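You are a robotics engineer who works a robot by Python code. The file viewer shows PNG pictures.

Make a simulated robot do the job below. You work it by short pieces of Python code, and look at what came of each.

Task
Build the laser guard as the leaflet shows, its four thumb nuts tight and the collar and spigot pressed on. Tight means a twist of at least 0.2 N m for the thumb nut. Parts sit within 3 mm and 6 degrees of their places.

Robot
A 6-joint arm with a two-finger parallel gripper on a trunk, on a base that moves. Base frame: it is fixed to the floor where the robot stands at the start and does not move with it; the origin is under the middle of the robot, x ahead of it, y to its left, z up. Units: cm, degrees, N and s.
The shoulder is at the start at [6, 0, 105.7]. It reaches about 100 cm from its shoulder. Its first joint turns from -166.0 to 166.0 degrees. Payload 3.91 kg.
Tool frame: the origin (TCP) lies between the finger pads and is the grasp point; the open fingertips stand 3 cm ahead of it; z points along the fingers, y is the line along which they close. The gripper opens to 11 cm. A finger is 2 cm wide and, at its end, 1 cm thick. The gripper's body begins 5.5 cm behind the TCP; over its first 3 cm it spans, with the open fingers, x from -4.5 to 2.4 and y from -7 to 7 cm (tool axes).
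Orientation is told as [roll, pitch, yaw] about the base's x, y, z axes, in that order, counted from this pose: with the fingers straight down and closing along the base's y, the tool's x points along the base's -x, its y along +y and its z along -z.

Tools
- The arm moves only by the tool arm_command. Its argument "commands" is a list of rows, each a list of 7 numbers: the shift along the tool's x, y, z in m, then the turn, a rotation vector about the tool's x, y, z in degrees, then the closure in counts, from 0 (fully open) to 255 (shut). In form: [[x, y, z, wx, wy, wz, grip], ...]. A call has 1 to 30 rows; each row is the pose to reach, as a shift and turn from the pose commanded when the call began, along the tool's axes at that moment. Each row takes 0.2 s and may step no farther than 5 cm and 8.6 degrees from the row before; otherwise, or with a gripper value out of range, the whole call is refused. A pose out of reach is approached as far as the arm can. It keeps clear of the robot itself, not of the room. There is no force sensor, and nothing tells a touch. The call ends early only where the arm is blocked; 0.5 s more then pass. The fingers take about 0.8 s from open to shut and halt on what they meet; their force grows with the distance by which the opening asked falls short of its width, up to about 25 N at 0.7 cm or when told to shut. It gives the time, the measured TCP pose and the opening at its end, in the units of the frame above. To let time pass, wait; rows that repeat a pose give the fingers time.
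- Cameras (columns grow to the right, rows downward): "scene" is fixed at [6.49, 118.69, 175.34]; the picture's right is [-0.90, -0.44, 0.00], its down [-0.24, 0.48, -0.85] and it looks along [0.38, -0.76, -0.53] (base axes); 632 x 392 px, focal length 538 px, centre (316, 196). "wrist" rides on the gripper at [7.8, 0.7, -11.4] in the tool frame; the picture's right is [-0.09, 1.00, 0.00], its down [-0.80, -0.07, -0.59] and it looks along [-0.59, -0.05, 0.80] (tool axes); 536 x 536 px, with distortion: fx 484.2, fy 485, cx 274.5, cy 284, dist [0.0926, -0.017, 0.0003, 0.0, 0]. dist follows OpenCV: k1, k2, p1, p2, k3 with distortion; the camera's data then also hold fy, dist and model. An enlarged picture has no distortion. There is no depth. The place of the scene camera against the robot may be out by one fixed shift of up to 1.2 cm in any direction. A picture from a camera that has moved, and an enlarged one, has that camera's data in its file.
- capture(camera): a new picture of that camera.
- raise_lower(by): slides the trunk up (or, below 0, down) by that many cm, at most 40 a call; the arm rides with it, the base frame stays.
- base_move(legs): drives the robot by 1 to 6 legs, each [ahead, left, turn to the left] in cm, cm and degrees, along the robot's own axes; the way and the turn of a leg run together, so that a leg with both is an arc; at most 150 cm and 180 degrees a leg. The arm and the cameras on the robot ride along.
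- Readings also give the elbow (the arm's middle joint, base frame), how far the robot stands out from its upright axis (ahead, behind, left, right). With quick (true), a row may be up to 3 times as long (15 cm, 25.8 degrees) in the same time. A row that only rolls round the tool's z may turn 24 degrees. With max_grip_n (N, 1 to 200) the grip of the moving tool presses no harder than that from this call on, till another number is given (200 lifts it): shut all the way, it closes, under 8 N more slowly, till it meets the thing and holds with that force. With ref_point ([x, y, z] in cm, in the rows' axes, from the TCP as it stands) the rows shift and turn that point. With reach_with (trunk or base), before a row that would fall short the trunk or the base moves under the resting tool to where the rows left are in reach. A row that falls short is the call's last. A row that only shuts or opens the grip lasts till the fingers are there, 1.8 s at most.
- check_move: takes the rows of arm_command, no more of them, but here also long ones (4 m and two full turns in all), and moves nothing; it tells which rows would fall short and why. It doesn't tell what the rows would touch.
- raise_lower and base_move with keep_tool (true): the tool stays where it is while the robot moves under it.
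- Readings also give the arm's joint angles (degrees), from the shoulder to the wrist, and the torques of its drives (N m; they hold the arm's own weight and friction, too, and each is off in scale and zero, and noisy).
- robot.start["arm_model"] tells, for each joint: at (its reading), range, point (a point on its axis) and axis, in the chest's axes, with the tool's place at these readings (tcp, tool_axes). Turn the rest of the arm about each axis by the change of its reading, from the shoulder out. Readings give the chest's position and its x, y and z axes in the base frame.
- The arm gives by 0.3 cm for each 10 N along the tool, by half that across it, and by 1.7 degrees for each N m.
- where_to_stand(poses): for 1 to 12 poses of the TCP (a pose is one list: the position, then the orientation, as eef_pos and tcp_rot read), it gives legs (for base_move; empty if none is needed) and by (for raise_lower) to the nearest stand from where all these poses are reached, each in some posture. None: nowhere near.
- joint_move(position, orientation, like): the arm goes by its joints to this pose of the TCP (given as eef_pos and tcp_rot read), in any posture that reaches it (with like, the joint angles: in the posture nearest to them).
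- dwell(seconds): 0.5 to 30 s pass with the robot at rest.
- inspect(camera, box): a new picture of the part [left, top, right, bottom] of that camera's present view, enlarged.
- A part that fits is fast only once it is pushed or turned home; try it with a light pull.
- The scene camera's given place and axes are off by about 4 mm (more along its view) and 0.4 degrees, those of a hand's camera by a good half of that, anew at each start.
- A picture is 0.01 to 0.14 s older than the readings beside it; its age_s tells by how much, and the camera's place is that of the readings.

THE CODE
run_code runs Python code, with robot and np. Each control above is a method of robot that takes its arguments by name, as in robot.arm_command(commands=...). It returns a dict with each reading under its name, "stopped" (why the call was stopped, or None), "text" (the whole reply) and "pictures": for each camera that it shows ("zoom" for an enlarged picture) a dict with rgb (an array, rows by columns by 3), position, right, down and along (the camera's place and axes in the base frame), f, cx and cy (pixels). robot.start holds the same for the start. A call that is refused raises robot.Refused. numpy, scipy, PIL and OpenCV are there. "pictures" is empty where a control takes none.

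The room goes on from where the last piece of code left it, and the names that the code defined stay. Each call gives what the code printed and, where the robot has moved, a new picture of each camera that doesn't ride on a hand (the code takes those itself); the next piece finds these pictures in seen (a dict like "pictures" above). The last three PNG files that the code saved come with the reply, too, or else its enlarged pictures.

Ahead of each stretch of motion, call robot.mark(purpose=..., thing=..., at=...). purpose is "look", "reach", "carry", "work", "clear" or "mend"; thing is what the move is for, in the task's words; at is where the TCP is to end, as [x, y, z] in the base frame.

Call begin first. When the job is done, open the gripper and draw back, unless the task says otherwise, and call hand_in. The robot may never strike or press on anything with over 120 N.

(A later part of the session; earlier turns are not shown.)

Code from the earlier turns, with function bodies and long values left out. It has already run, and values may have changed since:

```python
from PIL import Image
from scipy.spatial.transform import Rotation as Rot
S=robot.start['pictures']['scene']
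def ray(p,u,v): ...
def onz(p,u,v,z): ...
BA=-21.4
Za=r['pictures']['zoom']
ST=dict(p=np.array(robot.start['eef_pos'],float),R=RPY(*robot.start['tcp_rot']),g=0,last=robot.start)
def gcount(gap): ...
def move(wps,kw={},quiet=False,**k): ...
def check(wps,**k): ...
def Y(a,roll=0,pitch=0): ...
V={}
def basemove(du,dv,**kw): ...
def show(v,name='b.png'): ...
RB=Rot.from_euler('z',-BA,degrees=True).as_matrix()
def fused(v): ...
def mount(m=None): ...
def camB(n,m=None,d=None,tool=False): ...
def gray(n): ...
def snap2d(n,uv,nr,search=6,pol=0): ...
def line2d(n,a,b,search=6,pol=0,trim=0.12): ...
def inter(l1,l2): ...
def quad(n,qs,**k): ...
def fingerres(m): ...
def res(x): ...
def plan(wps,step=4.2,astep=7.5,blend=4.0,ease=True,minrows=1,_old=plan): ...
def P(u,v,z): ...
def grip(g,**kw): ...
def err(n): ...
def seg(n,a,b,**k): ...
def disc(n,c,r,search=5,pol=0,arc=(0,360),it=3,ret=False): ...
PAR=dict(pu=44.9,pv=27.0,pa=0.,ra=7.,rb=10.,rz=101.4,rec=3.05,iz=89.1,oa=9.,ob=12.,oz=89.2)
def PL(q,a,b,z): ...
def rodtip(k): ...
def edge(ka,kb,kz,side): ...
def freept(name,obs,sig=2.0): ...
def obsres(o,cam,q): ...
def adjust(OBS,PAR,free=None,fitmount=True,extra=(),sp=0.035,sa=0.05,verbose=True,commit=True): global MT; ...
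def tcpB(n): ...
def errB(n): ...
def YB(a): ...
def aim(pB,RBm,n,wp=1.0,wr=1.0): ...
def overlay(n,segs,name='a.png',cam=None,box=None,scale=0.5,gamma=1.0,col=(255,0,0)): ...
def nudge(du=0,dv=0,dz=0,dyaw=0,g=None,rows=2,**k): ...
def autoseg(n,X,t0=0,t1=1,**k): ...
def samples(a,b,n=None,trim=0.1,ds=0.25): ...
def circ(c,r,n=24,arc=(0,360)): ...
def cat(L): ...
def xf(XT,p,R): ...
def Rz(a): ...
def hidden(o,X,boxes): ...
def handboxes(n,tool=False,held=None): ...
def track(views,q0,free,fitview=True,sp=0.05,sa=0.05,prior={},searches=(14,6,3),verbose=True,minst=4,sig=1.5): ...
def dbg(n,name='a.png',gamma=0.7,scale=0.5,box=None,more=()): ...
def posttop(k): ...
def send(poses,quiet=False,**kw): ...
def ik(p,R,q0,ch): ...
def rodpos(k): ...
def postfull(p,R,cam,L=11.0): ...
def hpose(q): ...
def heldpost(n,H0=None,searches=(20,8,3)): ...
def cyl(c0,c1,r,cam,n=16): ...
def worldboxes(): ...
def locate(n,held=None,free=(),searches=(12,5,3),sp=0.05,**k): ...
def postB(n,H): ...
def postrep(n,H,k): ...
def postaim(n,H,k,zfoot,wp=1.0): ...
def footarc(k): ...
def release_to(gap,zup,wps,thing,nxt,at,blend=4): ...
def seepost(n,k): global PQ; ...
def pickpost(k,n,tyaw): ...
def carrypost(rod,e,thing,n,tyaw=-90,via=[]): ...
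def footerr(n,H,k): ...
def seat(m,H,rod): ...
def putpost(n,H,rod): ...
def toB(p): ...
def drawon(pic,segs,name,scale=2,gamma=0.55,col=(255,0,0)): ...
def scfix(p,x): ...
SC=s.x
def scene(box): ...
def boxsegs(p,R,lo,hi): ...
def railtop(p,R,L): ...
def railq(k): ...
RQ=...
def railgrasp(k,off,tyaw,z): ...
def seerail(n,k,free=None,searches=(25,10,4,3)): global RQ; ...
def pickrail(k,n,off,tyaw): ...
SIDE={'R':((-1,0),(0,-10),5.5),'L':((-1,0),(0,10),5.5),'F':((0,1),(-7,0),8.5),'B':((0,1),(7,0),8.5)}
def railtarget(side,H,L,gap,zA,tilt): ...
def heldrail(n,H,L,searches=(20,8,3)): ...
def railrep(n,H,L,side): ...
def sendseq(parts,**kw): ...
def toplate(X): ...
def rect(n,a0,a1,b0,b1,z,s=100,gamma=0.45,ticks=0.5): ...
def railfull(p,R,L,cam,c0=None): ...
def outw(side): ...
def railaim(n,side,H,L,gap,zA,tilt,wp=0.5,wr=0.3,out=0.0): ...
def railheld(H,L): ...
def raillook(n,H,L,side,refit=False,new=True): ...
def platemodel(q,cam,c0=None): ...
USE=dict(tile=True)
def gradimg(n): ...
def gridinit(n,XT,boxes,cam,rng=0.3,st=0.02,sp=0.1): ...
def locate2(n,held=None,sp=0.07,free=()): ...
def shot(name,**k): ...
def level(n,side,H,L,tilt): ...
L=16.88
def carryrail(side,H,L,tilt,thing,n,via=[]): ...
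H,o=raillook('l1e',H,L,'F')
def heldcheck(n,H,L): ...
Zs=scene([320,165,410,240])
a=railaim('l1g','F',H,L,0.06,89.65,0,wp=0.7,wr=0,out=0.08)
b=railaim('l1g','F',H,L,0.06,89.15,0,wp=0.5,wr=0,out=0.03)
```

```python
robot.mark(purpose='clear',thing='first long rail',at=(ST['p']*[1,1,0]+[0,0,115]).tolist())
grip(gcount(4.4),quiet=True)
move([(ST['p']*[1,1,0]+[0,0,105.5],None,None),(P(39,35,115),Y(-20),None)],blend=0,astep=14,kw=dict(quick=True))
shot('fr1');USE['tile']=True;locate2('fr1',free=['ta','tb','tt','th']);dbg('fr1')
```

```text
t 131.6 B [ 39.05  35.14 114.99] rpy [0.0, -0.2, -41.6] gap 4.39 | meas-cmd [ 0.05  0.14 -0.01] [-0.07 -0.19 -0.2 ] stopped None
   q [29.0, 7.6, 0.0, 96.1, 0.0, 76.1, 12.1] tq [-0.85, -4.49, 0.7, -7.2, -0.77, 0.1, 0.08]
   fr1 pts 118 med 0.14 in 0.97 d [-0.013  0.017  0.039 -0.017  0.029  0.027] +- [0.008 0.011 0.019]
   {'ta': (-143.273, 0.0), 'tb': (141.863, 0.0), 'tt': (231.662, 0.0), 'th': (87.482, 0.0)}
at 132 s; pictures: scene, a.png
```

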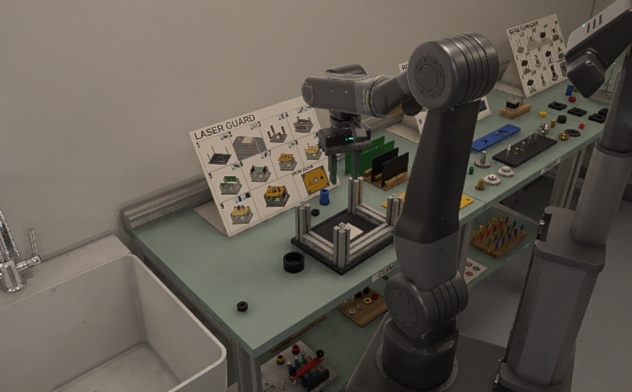

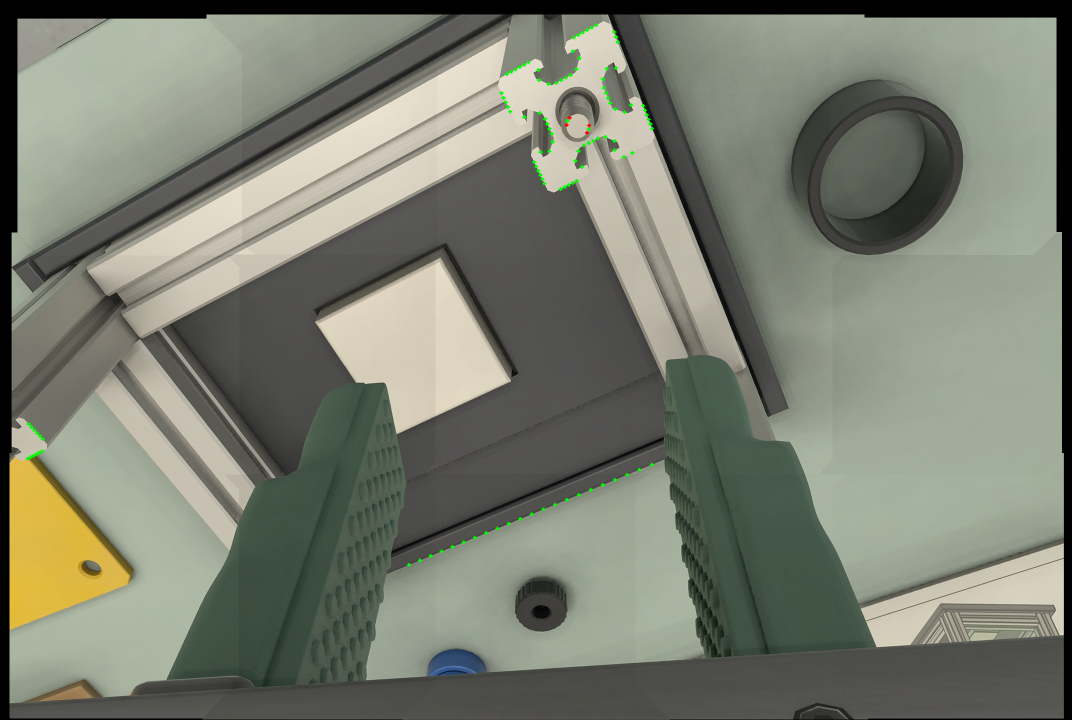

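```python
def railplaced(side,L):
    d,c,h=SIDE[side]
    def f(q,cam):
        R=Rz(PAR['pa']+np.degrees(np.arctan2(d[1],d[0])))@Rot.from_euler('y',q['tilt'],degrees=True).as_matrix();return railtop(PL(PAR,*c,q['z'])+R[:,1]*q['y'],R,L)
    return f
for side,L_ in(('F',16.88),('L',10.88),('R',10.88)):
    track({'fr1':(railplaced(side,L_),handboxes('fr1')+worldboxes(),False)},dict(z=92.3,y=0,tilt=0),['z','y','tilt'],fitview=False,searches=(6,3),prior={'y':(0,0.05),'tilt':(0,2),'z':(92.3,0.5)})
q=locate('fr1',free=['ta','tb','tt'],searches=(6,3),prior={'ta':(0,0.06),'tb':(0,0.06),'tt':(90.5,0.3)})
USE['tile']=False
robot.mark(purpose='reach',thing='second long rail',at=P(80.3,-6.5,91.5).tolist())
r=basemove(-0.1,-44)
v=shot('lid1');show(v,'a.png')
```

```text
fr1 pts 97 med 0.16 in 1.0
   {'z': (92.278, 0.036), 'y': (-0.034, 0.006), 'tilt': (-0.562, 0.234)}
   fr1 pts 46 med 0.29 in 1.0
   {'z': (92.355, 0.135), 'y': (0.036, 0.008), 'tilt': (0.412, 1.513)}
   fr1 pts 35 med 0.2 in 1.0
   {'z': (92.295, 0.075), 'y': (-0.006, 0.048), 'tilt': (0.205, 0.444)}
   fr1 pts 136 med 0.16 in 0.98 d [-0.013  0.015  0.037 -0.013  0.026  0.029] +- [0.007 0.011 0.019]
   {'ta': (-0.032, 0.042), 'tb': (-0.047, 0.041), 'tt': (90.643, 0.1)}
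time: 134.5
eef_pos: [33.44, -22.12, 114.99]
tcp_rot: [0.1, -0.2, -41.2]
finger_gap: 4.39
joint angles: [29.1, 7.6, 0.0, 96.1, 0.0, 76.1, 12.0]
joint torques: [-0.99, -4.91, 0.46, -6.87, -0.78, 0.1, 0.06]
elbow: [7.1, 0.24, 148.96]
trunk travel left (down, up): [-47.2, 6.8]
robot x, y, heading: [0.31, 0.55, -0.3]
stands out: [41.2, 28.0, 28.0, 28.4]
chest position: [0.39, 0.43, 105.73]
chest axes: [[1.0, -0.004, -0.0001], [0.004, 1.0, 0.0005], [0.0001, -0.0005, 1.0]]
base at [0.08794507 0.6251925 ]
at 134 s; pictures: scene, a.png
```

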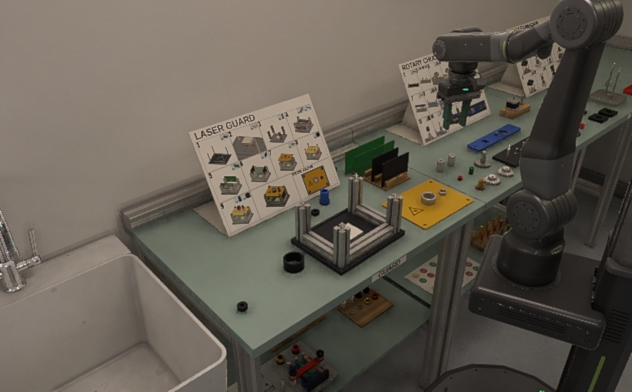

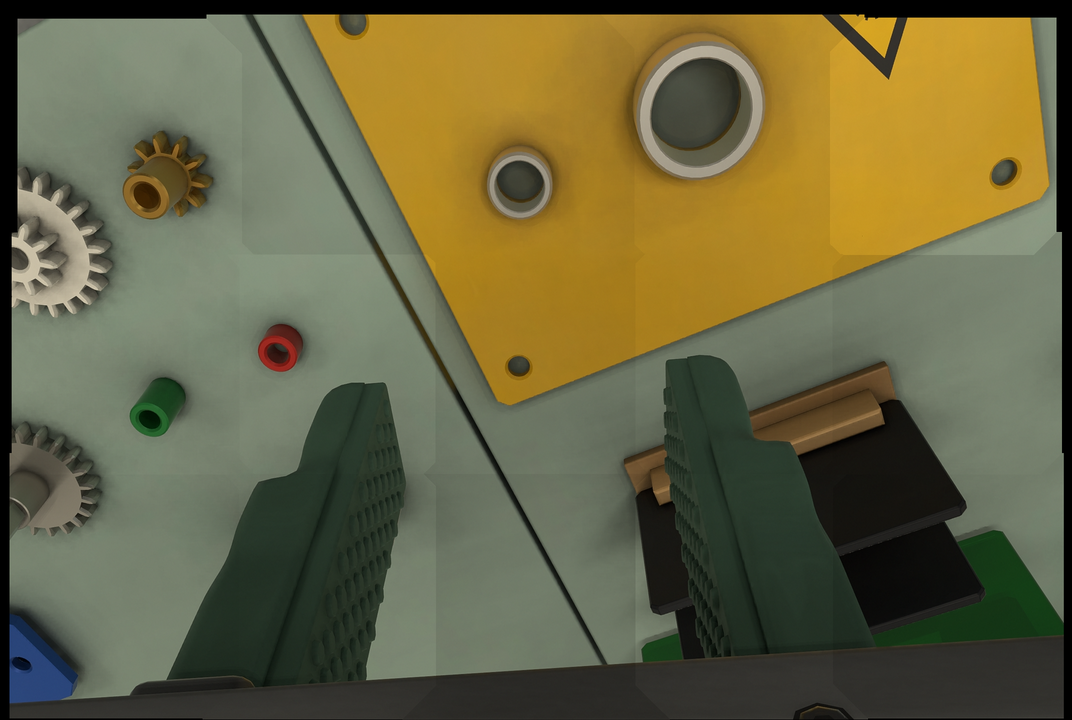

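```python
S0=scfix(toB(S),SC)
print('other leaflet',onz(S0,423,146,87.8),'own leaflet',onz(S0,341,187,87.8),'trunking',onz(scfix(toB(Za),SC),316,88,87.8))
ZaB=scfix(toB(Za),SC);print('rail2',[np.round(onz(ZaB,*q,90.8),1) for q in [(316,104),(359,127),(140,180),(148,213)]])
move([(P(63,-3,112),Y(25),None)],astep=10,kw=dict(quick=True))
v=shot('rack1');show(v,'a.png')
```

```text
other leaflet [ 65.60777861 -32.61020532  87.8       ] own leaflet [65.43485586  9.12026158 87.8       ] trunking [ 85.50890171 -16.79085367  87.8       ]
rail2 [array([ 80.2, -11.2,  90.8]), array([ 77.4, -11. ,  90.8]), array([80.3, -0.3, 90.8]), array([77.9,  1.5, 90.8])]
t 137.2 B [ 62.93  -3.23 111.84] rpy [0.1, -0.1, 3.3] gap 4.39 | meas-cmd [-0.07 -0.23 -0.16] [ 0.13 -0.05 -0.3 ] stopped None
   q [20.6, 37.3, 0.0, 61.3, 0.1, 81.2, -24.1] tq [-0.79, -13.34, 0.64, -7.31, -0.8, 0.18, 0.03]
at 137 s; pictures: scene, a.png
```

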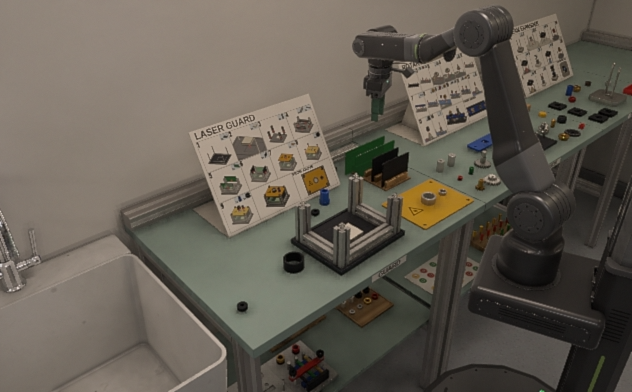

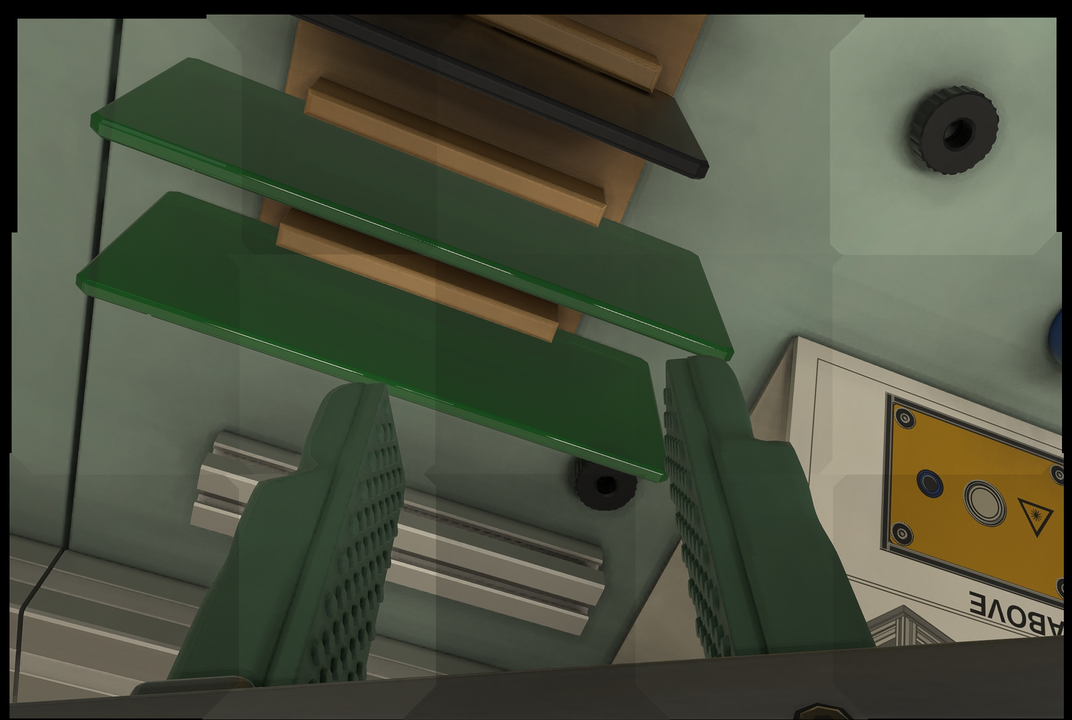

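```python
c=camB('rack1');F=lambda x,y,z:np.round(onz(c,2*x,2*y,z),2)
X=np.array([F(x,y,90.8) for x,y in[(201,464),(191,524),(581,636),(605,584)]]);print(X);d=(X[2]+X[3]-X[0]-X[1])/2
RQ.update(L2u=X[:,0].mean(),L2v=X[:,1].mean(),L2a=np.degrees(np.arctan2(d[1],d[0])),L2L=16.88,rt=90.8)
print('nut4',F(606,484,89.0),'nut3',F(958,132,89.0),'leaflet',F(797,336,87.8),F(1060,432,87.8),'foot',F(612,662,87.8),'trunk',F(66,548,87.8),F(500,668,87.8))
RQ=track({'rack1':(railq('L2'),handboxes('rack1'),False)},RQ,['L2u','L2v','L2a'],fitview=False,searches=(8,3))
# leaflet's top corners from the calibrated scene camera
def onv2(p,u,v,vv): o,d=ray(p,u,v);return o+d*(vv-o[1])/d[1]
print('leaflet top right',onv2(S0,309,94,9.1))
Zs=scene([335,20,445,130]);p,R=tcpB('rack1');q=V['rack1']['read']['joint angles'];az=-q[0]-0.3-BA;print('arm azimuth',az)
Ra=Rz(az);w=p+[0,0,20.5]
def ring(c,ax,r):
    a=np.linspace(0,2*np.pi,30);e1=np.cross(ax,[0,0,1.]);e1/=np.linalg.norm(e1);e2=np.cross(ax,e1);return c+r*(np.cos(a)[:,None]*e1+np.sin(a)[:,None]*e2)
drawon(Zs,[ring(w+Ra[:,1]*s,Ra[:,1],r) for s,r in((9.5,3.6),(-4,3.6))]+[np.array([w-Ra[:,1]*4,w+Ra[:,1]*9.5]),np.array([w,p])],'a.png')
```

```text
[[ 77.86 -11.67  90.8 ]
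 [ 80.81 -11.67  90.8 ]
 [ 81.13   5.21  90.8 ]
 [ 78.1    5.15  90.8 ]]
nut4 [74.5   3.87 89.  ] nut3 [57.99  9.82 89.  ] leaflet [66.48  8.7  87.8 ] [66.58 20.96 87.8 ] foot [84.56  8.23 87.8 ] trunk [ 86.32 -17.33  87.8 ] [86.76  3.18 87.8 ]
   rack1 pts 47 med 0.3 in 1.0
   {'L2u': (79.415, 0.02), 'L2v': (-3.244, 0.007), 'L2a': (88.851, 0.235)}
leaflet top right [ 80.17836193   9.1        114.46579371]
arm azimuth 0.49999999999999645
at 137 s; pictures: a.png
```

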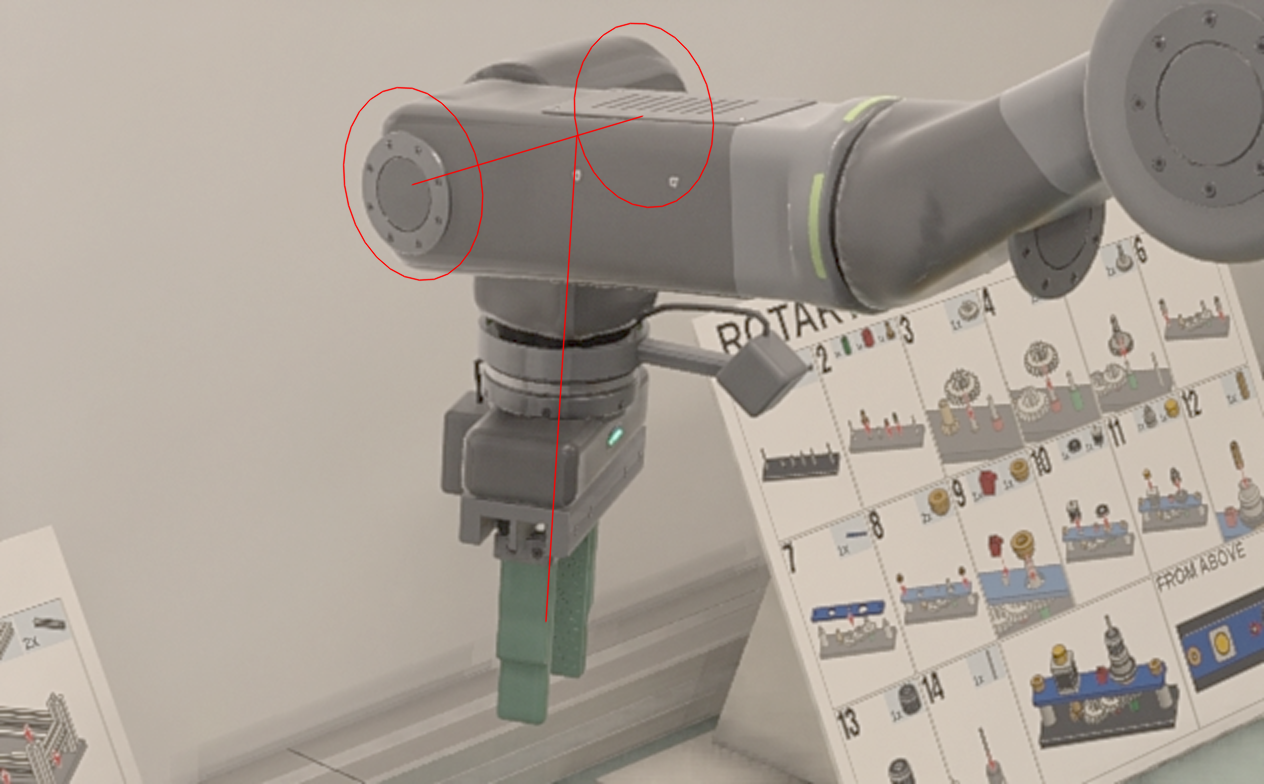

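```python
SIDE['B']=((0,-1),(7,0),8.5)
pg,Rg=railgrasp('L2',3.5,RQ['L2a'],91.5);print(pg)
w=[(P(77.5,-7.4,106),RB.T@Rg,None),(P(pg[0],pg[1]-0.7,98.5),None,None)]
check(w+[(RB.T@pg,None,None),(P(pg[0],pg[1],108.5),None,None)])
move(w,astep=10,blend=3,kw=dict(quick=True))
shot('l2a');seerail('l2a','L2',searches=(25,12,6,3));print(tcpB('l2a')[0],err('l2a'))
```

```text
[79.34435294 -6.74377645 91.5       ]
every row is in reach
t 139.7 B [79.14 -7.73 98.58] rpy [0.0, 0.0, 67.2] gap 4.39 | meas-cmd [-0.21 -0.28  0.08] [ 0.    0.   -0.25] stopped None
   q [24.2, 68.1, 0.0, 25.2, 0.0, 86.6, -91.7] tq [-1.16, -20.41, 0.73, -7.3, -0.86, 0.01, 0.1]
   l2a pts 85 med 0.91 in 0.59
   {'rt': (90.849, 0.058), 'L2u': (79.544, 0.006), 'L2v': (-3.14, 0.012), 'L2a': (89.515, 0.051)}
[79.15463792 -7.65875185 98.5275055 ] (array([-0.19, -0.21,  0.03]), array([-0.03,  0.06, -0.2 ]))
at 140 s; pictures: scene, a.png
```

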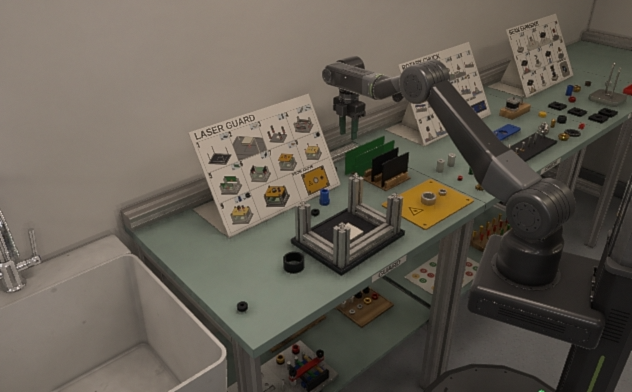

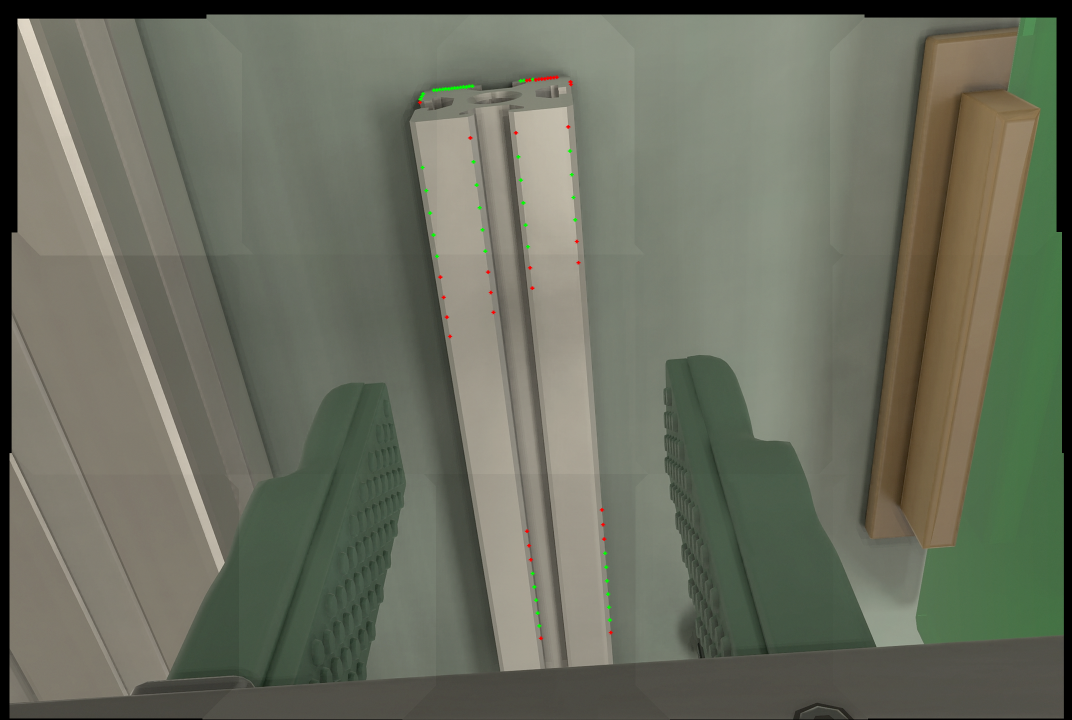

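```python
best=None;R0_=dict(RQ)
for da in(-1.2,-0.8,-0.4,0):
    RQ=dict(R0_);RQ['L2a']+=da;RQ['L2u']+=np.radians(-da)*6.5;seerail('l2a','L2',searches=(5,3));sc=(abs(V['l2a']['dbg'][1])<1.2).sum()
    if best is None or sc>best[0]: best=(sc,dict(RQ))
RQ=best[1];seerail('l2a','L2',searches=(3,));assert (abs(V['l2a']['dbg'][1])<1.2).mean()>0.9
H=pickrail('L2','l2a',3.5,RQ['L2a'])
H=carryrail('B',H,L,3,'second long rail','l2d',via=[(P(62,-2,109.5),None,None)])
```

```text
l2a pts 87 med 0.85 in 0.59
   {'rt': (90.835, 0.056), 'L2u': (79.701, 0.007), 'L2v': (-3.145, 0.013), 'L2a': (88.253, 0.046)}
   l2a pts 146 med 0.07 in 0.97
   {'rt': (90.818, 0.033), 'L2u': (79.63, 0.004), 'L2v': (-3.131, 0.01), 'L2a': (88.826, 0.032)}
   l2a pts 145 med 0.07 in 0.97
   {'rt': (90.819, 0.033), 'L2u': (79.63, 0.004), 'L2v': (-3.131, 0.01), 'L2a': (88.825, 0.032)}
   l2a pts 83 med 0.9 in 0.63
   {'rt': (90.836, 0.058), 'L2u': (79.543, 0.006), 'L2v': (-3.139, 0.012), 'L2a': (89.522, 0.051)}
   l2a pts 146 med 0.07 in 0.97
   {'rt': (90.818, 0.033), 'L2u': (79.63, 0.004), 'L2v': (-3.131, 0.01), 'L2a': (88.825, 0.032)}
t 141.8 B [79.57 -6.68 91.42] rpy [0.1, 0.1, 67.3] gap 2.98 | meas-cmd [-0.06 -0.13 -0.07] [-0.1   0.1  -0.13] stopped None
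   q [23.4, 72.2, 0.0, 28.2, -0.1, 79.5, -90.9] tq [-1.04, -20.45, 0.53, -6.84, -0.8, 0.2, 0.02]
   l2d pts 62 med 0.06 in 1.0
   {'x': (-3.448, 0.027), 'y': (-0.021, 0.007), 'z': (0.32, 0.065), 'rx': (0.087, 0.147), 'ry': (-0.017, 0.582), 'rz': (0.038, 0.066)}
   l2d pts 22 med 0.41 in 0.86 d [-0.009 -0.075 -0.04  -0.003  0.001  0.011] +- [0.01  0.011 0.052]
   near gap 0.176 side -0.095 z 101.54 | far gap -0.037 side -0.058 z 102.34 | roll,tilt,yaw [-0.08  2.72 -0.12]
at 146 s; pictures: scene, a.png
```

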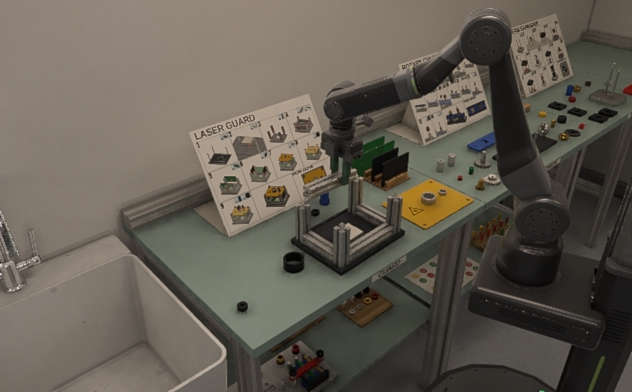

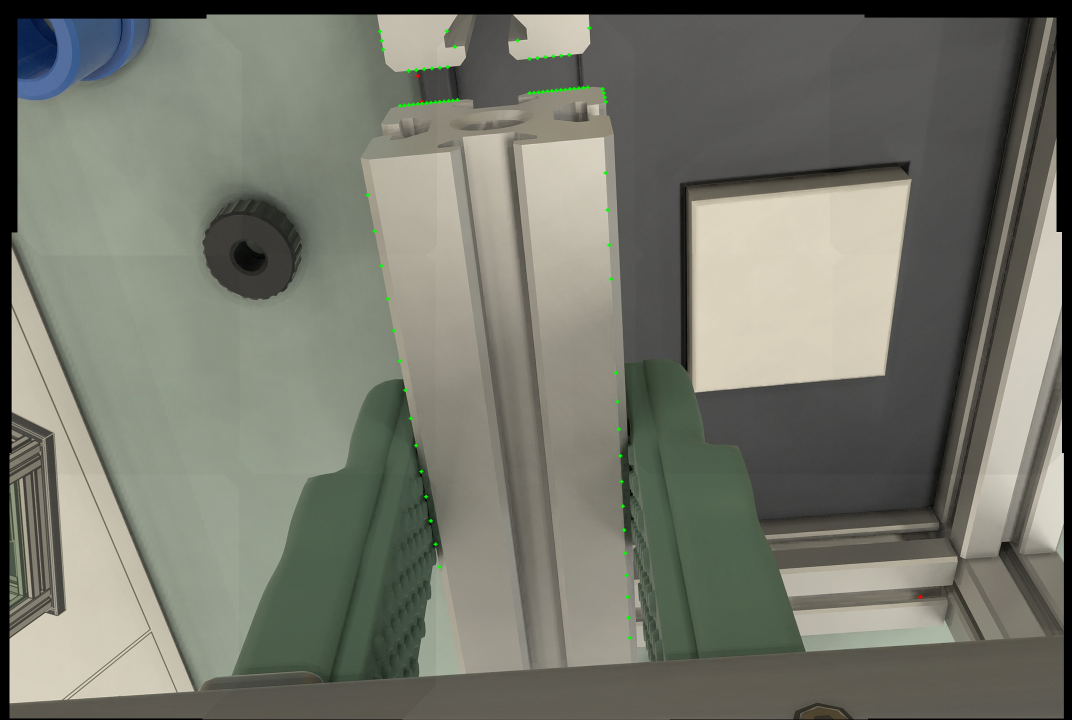

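```python
best=None
for x in(-3.6,-3.5,-3.4):
  for rz in(-0.3,0,0.3):
    hb=handboxes('l2d',tool=True)[:1];c0=camB('l2d',tool=True);H0=dict(x=x,y=0,z=0.62,rx=0,ry=0,rz=rz)
    Hh=track({'l2d':(lambda q,c:railfull(*hpose(q),L,c0),hb,True)},H0,list(H0),fitview=False,searches=(6,3),minst=3,prior={'rx':(0,0.3),'ry':(0,1.0)},verbose=False);sc=(abs(V['l2d']['dbg'][1])<1.0).sum()
    if best is None or sc>best[0]: best=(sc,Hh,V['l2d']['dbg'])
H=best[1];print(best[0],H);locate2('l2d',railheld(H,L));g,A,B=railrep('l2d',H,L,'B');dbg('l2d',more=[best[2]]);
```

```text
89 {'x': np.float64(-3.5182154008694395), 'y': np.float64(-0.007217044299332611), 'z': np.float64(0.716737149639884), 'rx': np.float64(0.08561819268964317), 'ry': np.float64(-0.07329060549567532), 'rz': np.float64(0.04061607011813977)}
   l2d pts 22 med 0.41 in 0.86 d [-0.009 -0.075 -0.04  -0.003  0.001  0.011] +- [0.01  0.011 0.052]
   near gap 0.268 side -0.110 z 101.14 | far gap -0.129 side -0.072 z 101.96 | roll,tilt,yaw [-0.08  2.78 -0.13]
at 146 s; pictures: a.png
```

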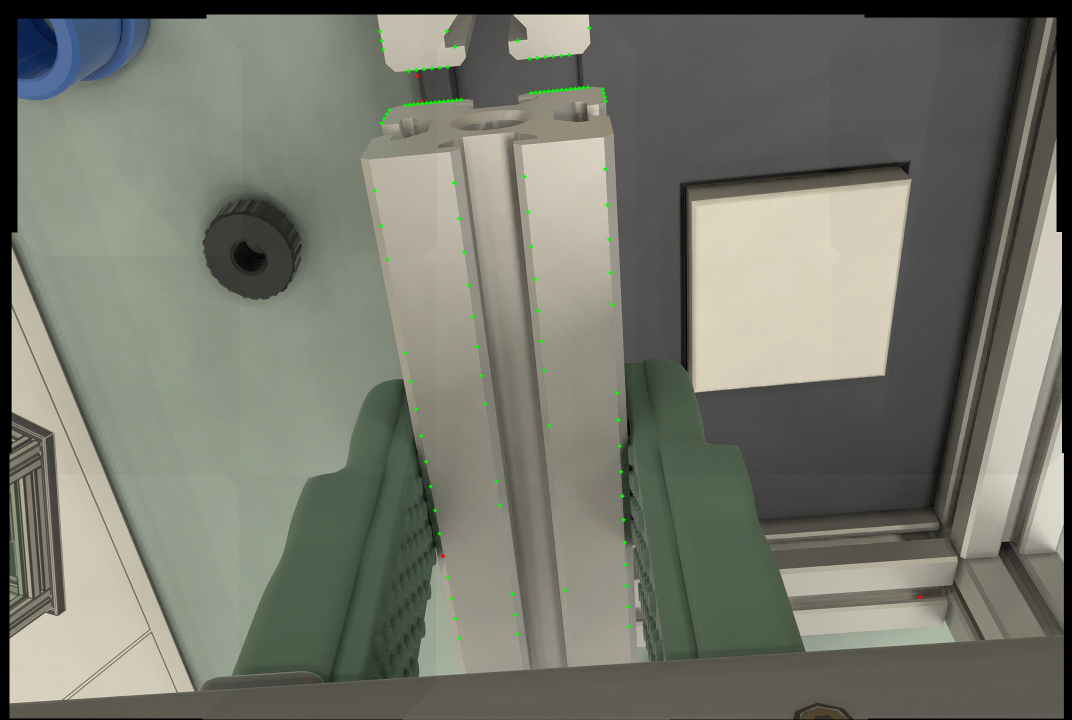

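```python
sendseq([([railaim('l2d','B',H,L,0.35,99.85,3)],dict(minrows=2)),([railaim('l2d','B',H,L,-0.03,99.85,3)],dict(minrows=2))])
H,o=raillook('l2e',H,L,'B');print(errB('l2e')[0])
g,A,B=o
if g<0.09 and 99.55<A[2]<100.1 and abs(A[1])<0.25:
    level('l2e','B',H,L,3)
    H2,o=raillook('l2f',H,L,'B');print(errB('l2f')[0]);heldcheck('l2f',H,L)
    Zs=scene([285,155,375,230]);drawon(Zs,[],'b.png',gamma=0.7,scale=1.5)
```

```text
t 147.4 B [ 51.36  23.63 103.78] rpy [0.1, -2.9, 69.4] gap 2.98 | meas-cmd [-0.16 -0.04 -0.02] [-0.12  0.06 -0.14] stopped None
   q [-9.6, 32.7, 0.0, 82.5, 2.9, 63.4, -61.3] tq [-0.11, -13.14, 0.47, -6.51, -1.05, 0.22, 0.04]
   l2e pts 35 med 0.33 in 1.0 d [ 0.052  0.036 -0.047  0.004 -0.001  0.004] +- [0.007 0.007 0.028]
   near gap 0.016 side 0.009 z 99.87 | far gap 0.127 side 0.031 z 100.74 | roll,tilt,yaw [-0.1   2.95 -0.07]
[-0.02639262 -0.04380883  0.04028846]
t 148.8 B [ 51.46  23.81 103.03] rpy [0.3, 0.0, 69.5] gap 2.98 | meas-cmd [-0.01 -0.02  0.12] [ 0.07  0.22 -0.01] stopped None
   q [-10.7, 33.9, 0.0, 82.6, 0.2, 63.5, -59.1] tq [0.75, -12.38, 0.57, -5.76, -1.33, 0.56, 0.01]
   l2f pts 35 med 0.13 in 1.0 d [ 0.066 -0.012  0.078 -0.004 -0.003  0.006] +- [0.006 0.005 0.024]
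   near gap 0.005 side 0.022 z 99.30 | far gap 0.115 side 0.016 z 99.35 | roll,tilt,yaw [-0.15  0.17  0.02]
[ 0.02189177 -0.01903623  0.1222692 ]
   l2f pts 54 med 0.07 in 1.0
   {'y': (-0.009, 0.007), 'z': (0.712, 0.044), 'ry': (-0.108, 0.421), 'rz': (0.068, 0.063)}
at 149 s; pictures: scene, a.png, b.png
```

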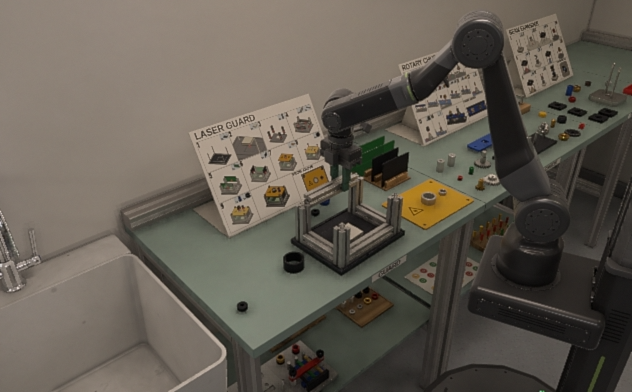

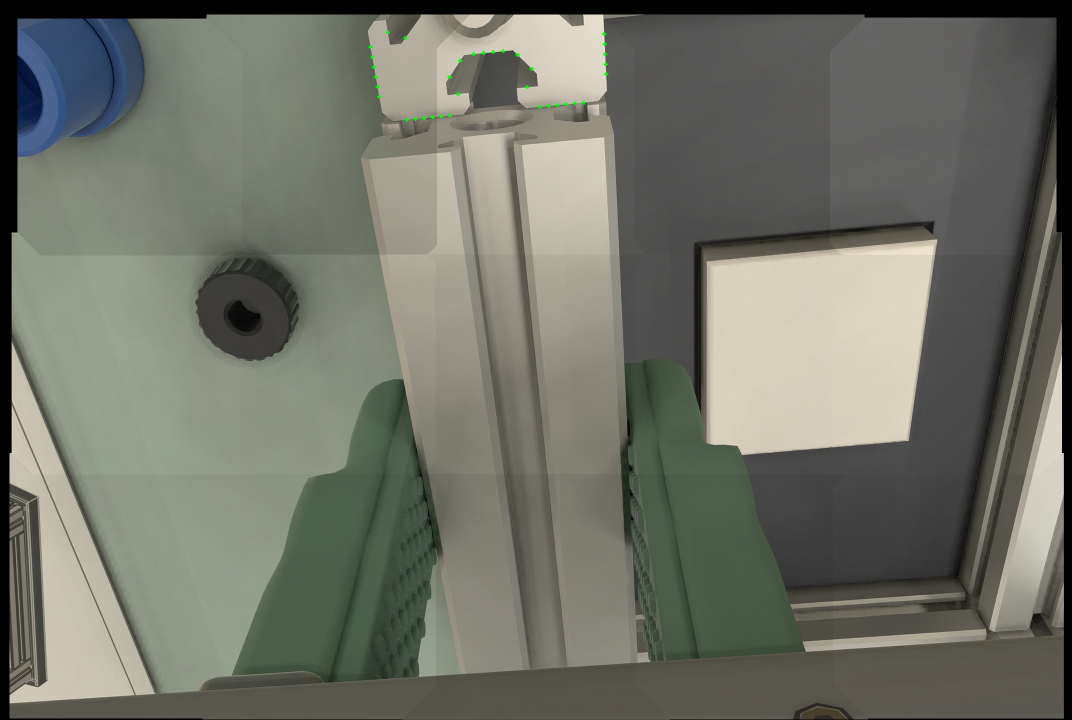

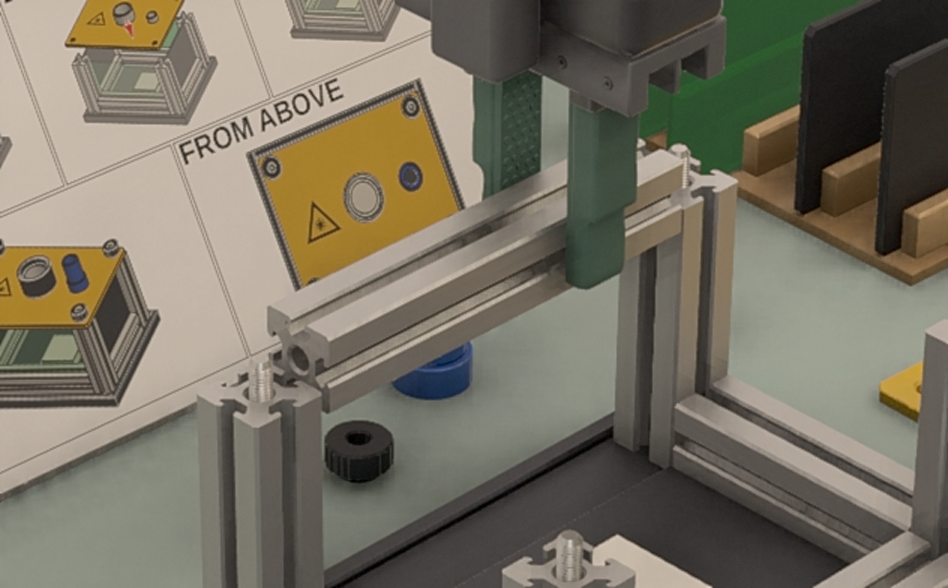

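```python
move([railaim('l2f','B',H,L,0.06,90.1,0,wp=0.0,wr=0,out=0.06)],step=2.2)
H2,o=raillook('l2g',H,L,'B');print(errB('l2g')[0]);g,A,B=o
assert A[2]<90.3 and abs(A[1])<0.3
a=railaim('l2g','B',H,L,0.06,89.68,0,wp=0.7,wr=0,out=0.09);b=railaim('l2g','B',H,L,0.06,89.15,0,wp=0.5,wr=0,out=0.04)
sendseq([([a],dict(minrows=2)),([b],dict(minrows=2))])
H2,o=raillook('l2h',H,L,'B');print(errB('l2h')[0])
Zs=scene([285,185,375,260]);drawon(Zs,[],'b.png',gamma=0.7,scale=1.5)
```

```text
t 150.5 B [51.7  23.85 93.95] rpy [0.2, 0.2, 69.5] gap 2.98 | meas-cmd [ 0.18 -0.02  0.13] [-0.13  0.11 -0.01] stopped None
   q [-10.9, 42.1, 0.0, 86.7, 0.0, 51.4, -58.8] tq [-0.72, -13.42, 0.51, -5.76, -0.67, -0.04, 0.01]
   l2g pts 52 med 0.13 in 0.98 d [ 0.016 -0.058  0.027  0.001  0.006  0.024] +- [0.007 0.005 0.006]
   near gap 0.032 side 0.183 z 90.22 | far gap 0.088 side 0.184 z 90.21 | roll,tilt,yaw [-0.12 -0.05 -0.  ]
[ 0.13138131 -0.02217345  0.11596044]
t 151.7 B [51.47 23.92 93.11] rpy [0.0, 0.1, 69.5] gap 2.98 | meas-cmd [0.03 0.04 0.3 ] [-0.03 -0.09 -0.01] stopped None
   q [-10.9, 42.9, 0.0, 87.3, -0.1, 49.9, -58.8] tq [-1.75, -11.95, 0.75, -3.84, -0.37, -0.02, 0.09]
   l2h pts 47 med 0.16 in 0.91 d [ 0.063 -0.092 -0.007  0.009  0.005 -0.02 ] +- [0.006 0.006 0.005]
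   near gap -0.009 side 0.058 z 89.30 | far gap 0.129 side 0.040 z 89.29 | roll,tilt,yaw [-0.05 -0.02  0.06]
[ 0.08202479 -0.07870704  0.20731388]
at 152 s; pictures: scene, a.png, b.png
```

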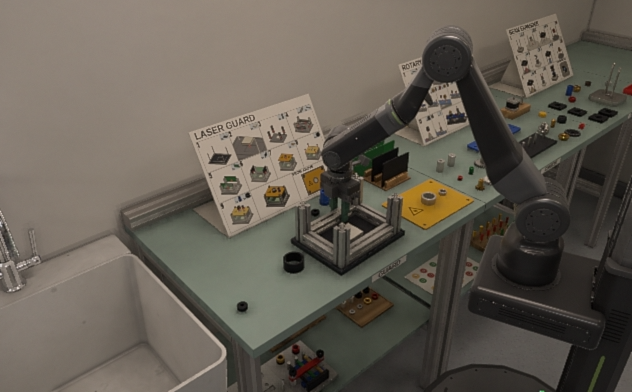

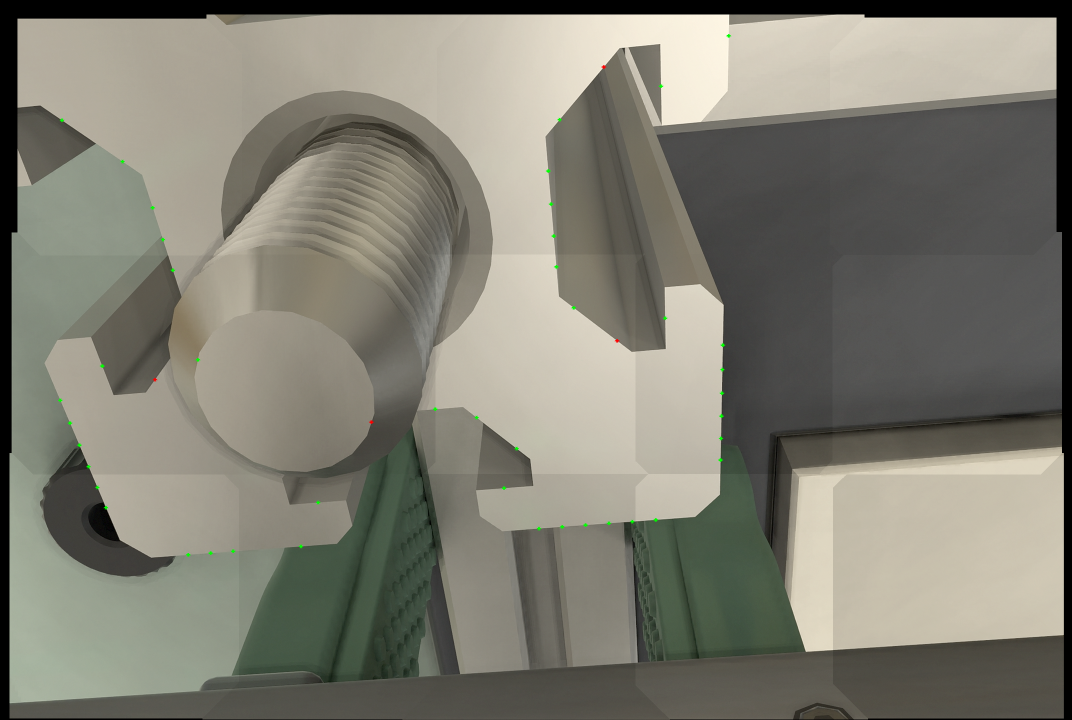

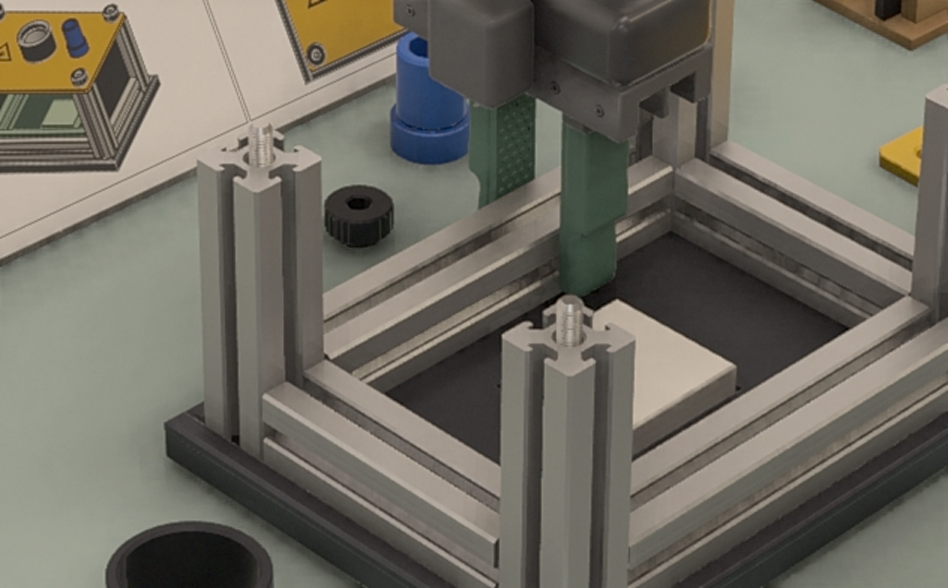

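```python
a=overlay('rack1',[],name=None,box=(65,45,235,215),scale=1.6,gamma=0.6);b=overlay('rack1',[],name=None,box=(600,80,770,250),scale=1.6,gamma=0.6)
c_=overlay('rack1',[],name=None,box=(60,170,230,340),scale=1.6,gamma=0.6);d=overlay('rack1',[],name=None,box=(590,330,760,500),scale=1.6,gamma=0.6)
Image.fromarray(np.vstack([np.hstack([a,b]),np.hstack([c_,d])])).save('a.png')
overlay('p4d',[],'b.png',box=(740,420,1070,660),scale=1.8,gamma=0.6)
c=camB('rack1')
for z in(96.4,96.8): print(z,[np.round(onz(c,2*x,2*y,z),2).tolist() for x,y in[(92,121),(731,355),(78,281),(664,478),(706,172)]])
print([np.round(onz(c,2*x,2*y,88.3),2).tolist() for x,y in[(188,57),(698,253),(171,191),(647,360)]])
```

```text
96.4 [[64.67, -14.6, 96.4], [65.0, 3.68, 96.4], [69.13, -14.67, 96.4], [69.56, 3.51, 96.4], [60.54, 0.77, 96.4]]
96.8 [[64.53, -14.46, 96.8], [64.86, 3.54, 96.8], [68.93, -14.53, 96.8], [69.35, 3.38, 96.8], [60.46, 0.68, 96.8]]
[[64.41, -14.56, 88.3], [64.69, 3.6, 88.3], [68.85, -14.59, 88.3], [69.14, 3.49, 88.3]]
at 152 s; pictures: a.png, b.png
```

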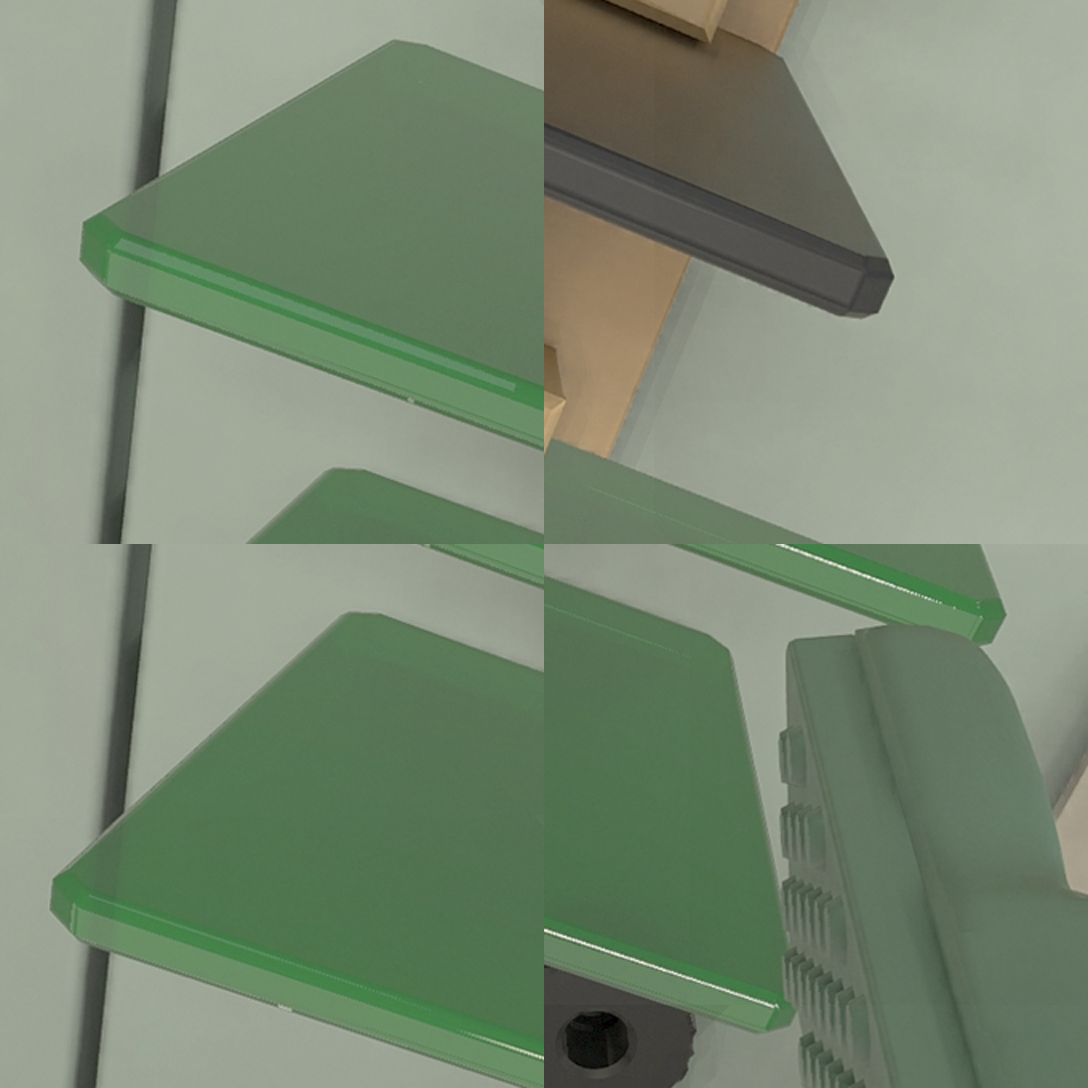

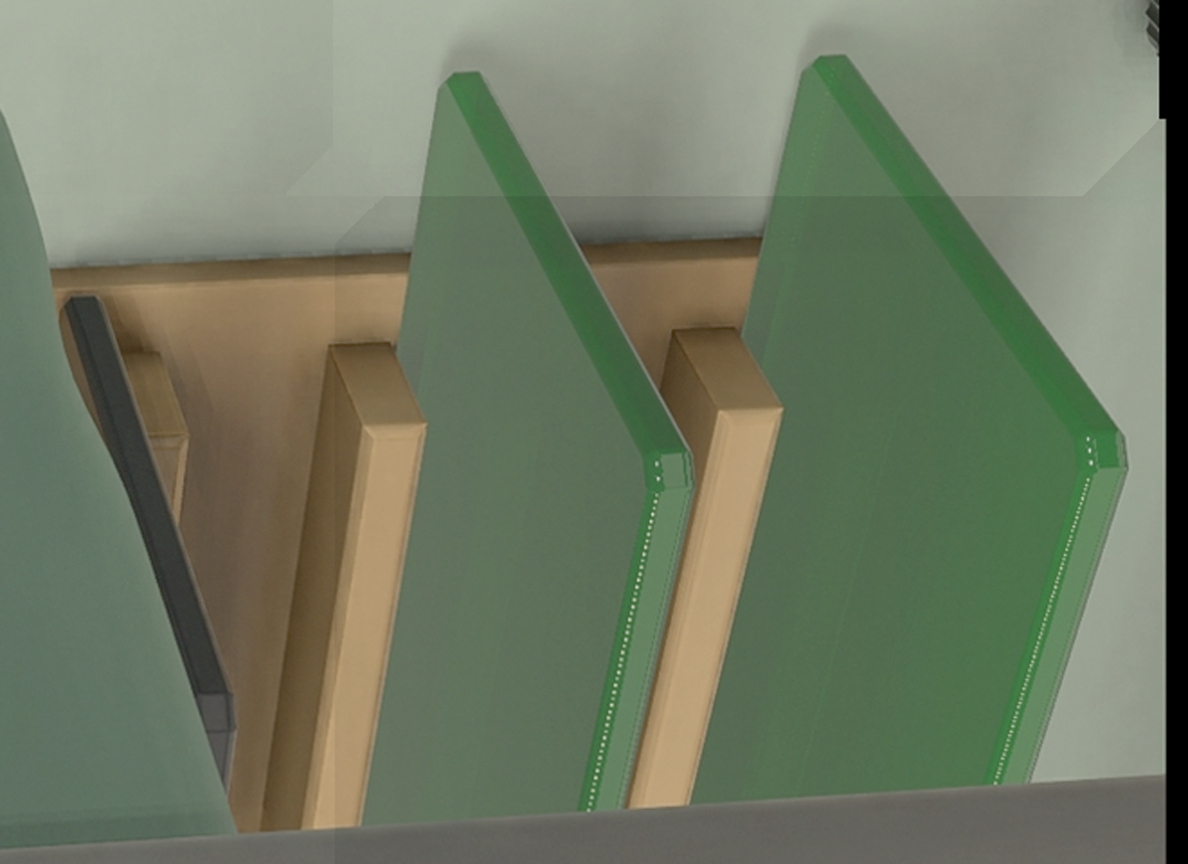

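```python
from scipy.spatial import ConvexHull
def panelverts(L,Hh,t,c=0.3,e=0.1):
    """origin: middle of the top edge; x along, z up"""
    out=[]
    for y,ins in((t/2-e,0),(t/2,e)):
        a,b=L/2-ins,Hh/2-ins;cc=c-ins*(2-2**.5)
        for sy in(-1,1):
            for sx in(-1,1):
                for sz in(-1,1): out+=[(sx*a,sy*y,sz*(b-cc)-Hh/2),(sx*(a-cc),sy*y,sz*b-Hh/2)]
    return np.array(out)
_h=ConvexHull(panelverts(18.2,8.6,0.5));_E={}
for f,(s,eq) in enumerate(zip(_h.simplices,_h.equations)):
    for i in range(3): _E.setdefault(tuple(sorted((s[i],s[(i+1)%3]))),[]).append(eq[:3])
_E={k:v for k,v in _E.items() if np.dot(*v)<0.9999}
def paneledges(p,R,dims,campos):
    Vv=panelverts(*dims);o=R.T@(campos-p);out=[]
    for (i,j),(n1,n2) in _E.items():
        if (n1@(o-Vv[i]))*(n2@(o-Vv[i]))<0:
            Ln=np.linalg.norm(Vv[i]-Vv[j]);out.append((i,j,int(np.clip(Ln*3,3,36))))
    return out
def panelpts(p,R,dims,edges):
    Vv=panelverts(*dims);return xf(cat([samples(Vv[i],Vv[j],n=n,trim=0.2 if n<4 else 0.03) for i,j,n in edges]),p,R)
def ppose(q,k): return np.array([q[k+'u'],q[k+'v'],88.3+q['pH']+q['pdz']]),Rz(q[k+'a'])@Rot.from_euler('x',q[k+'l'],degrees=True).as_matrix()
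def pdims(q,k): return (q['gL'] if k[0]=='G' else q['bL'],q['pH'],q['pt'])
GQ=dict(gL=18.2,bL=12.2,pH=8.6,pt=0.5,pdz=0,G1u=64.65,G1v=-5.48,G1a=89.0,G1l=0.5,G2u=69.15,G2v=-5.55,G2a=88.8,G2l=0.5,K1u=55.8,K1v=-5.35,K1a=89.,K1l=0,K2u=60.3,K2v=-5.4,K2a=89.,K2l=0)
def panelbox(q,k):
    p,R=ppose(q,k);L_,H_,t=pdims(q,k);return (p,R,(-L_/2,-t/2+0.12,-H_),(L_/2,t/2-0.12,-0.1))
def rackviews(q0,names,ks,allk):
    out={}
    for n in names:
        E={k:paneledges(*ppose(q0,k),pdims(q0,k),camB(n)['position']) for k in ks}
        def mod(q,c,E=E): return cat([panelpts(*ppose(q,k),pdims(q,k),E[k]) for k in ks])
        out[n]=(mod,handboxes(n)+[panelbox(q0,k) for k in allk]+[(np.array([62.5,-5.4,87.8]),np.eye(3),(-9,-5.3,0),(9,5.3,2.6))],False)
    return out
fr=['gL','pH','pt','pdz']+[k+s for k in('G1','G2') for s in'uval']
GQ=track(rackviews(GQ,['rack1','p4d','p4e'],['G1','G2'],['G1','G2','K1','K2']),GQ,fr,searches=(14,7,3),sp=0.04)
dbg('rack1');dbg('p4d','b.png',box=(740,420,1070,660),scale=1.5);
```

```text
rack1 pts 202 med 0.15 in 1.0 d [-0.052 -0.004 -0.011  0.022  0.03   0.011] +- [0.029 0.04  0.035]
   p4d pts 93 med 0.25 in 0.84 d [ 0.022  0.015  0.003  0.007 -0.016  0.014] +- [0.03  0.034 0.035]
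   p4e pts 81 med 0.25 in 0.89 d [ 0.03  -0.011  0.008 -0.011 -0.025  0.006] +- [0.03  0.034 0.036]
   {'gL': (18.159, 0.038), 'pH': (8.599, 0.03), 'pt': (0.489, 0.01), 'pdz': (0.122, 0.071), 'G1u': (64.678, 0.034), 'G1v': (-5.45, 0.043), 'G1a': (88.839, 0.054), 'G1l': (0.143, 0.078), 'G2u': (69.065, 0.04), 'G2v': (-5.534, 0.044), 'G2a': (88.82, 0.062), 'G2l': (0.081, 0.091)}
at 152 s; pictures: a.png, b.png
```

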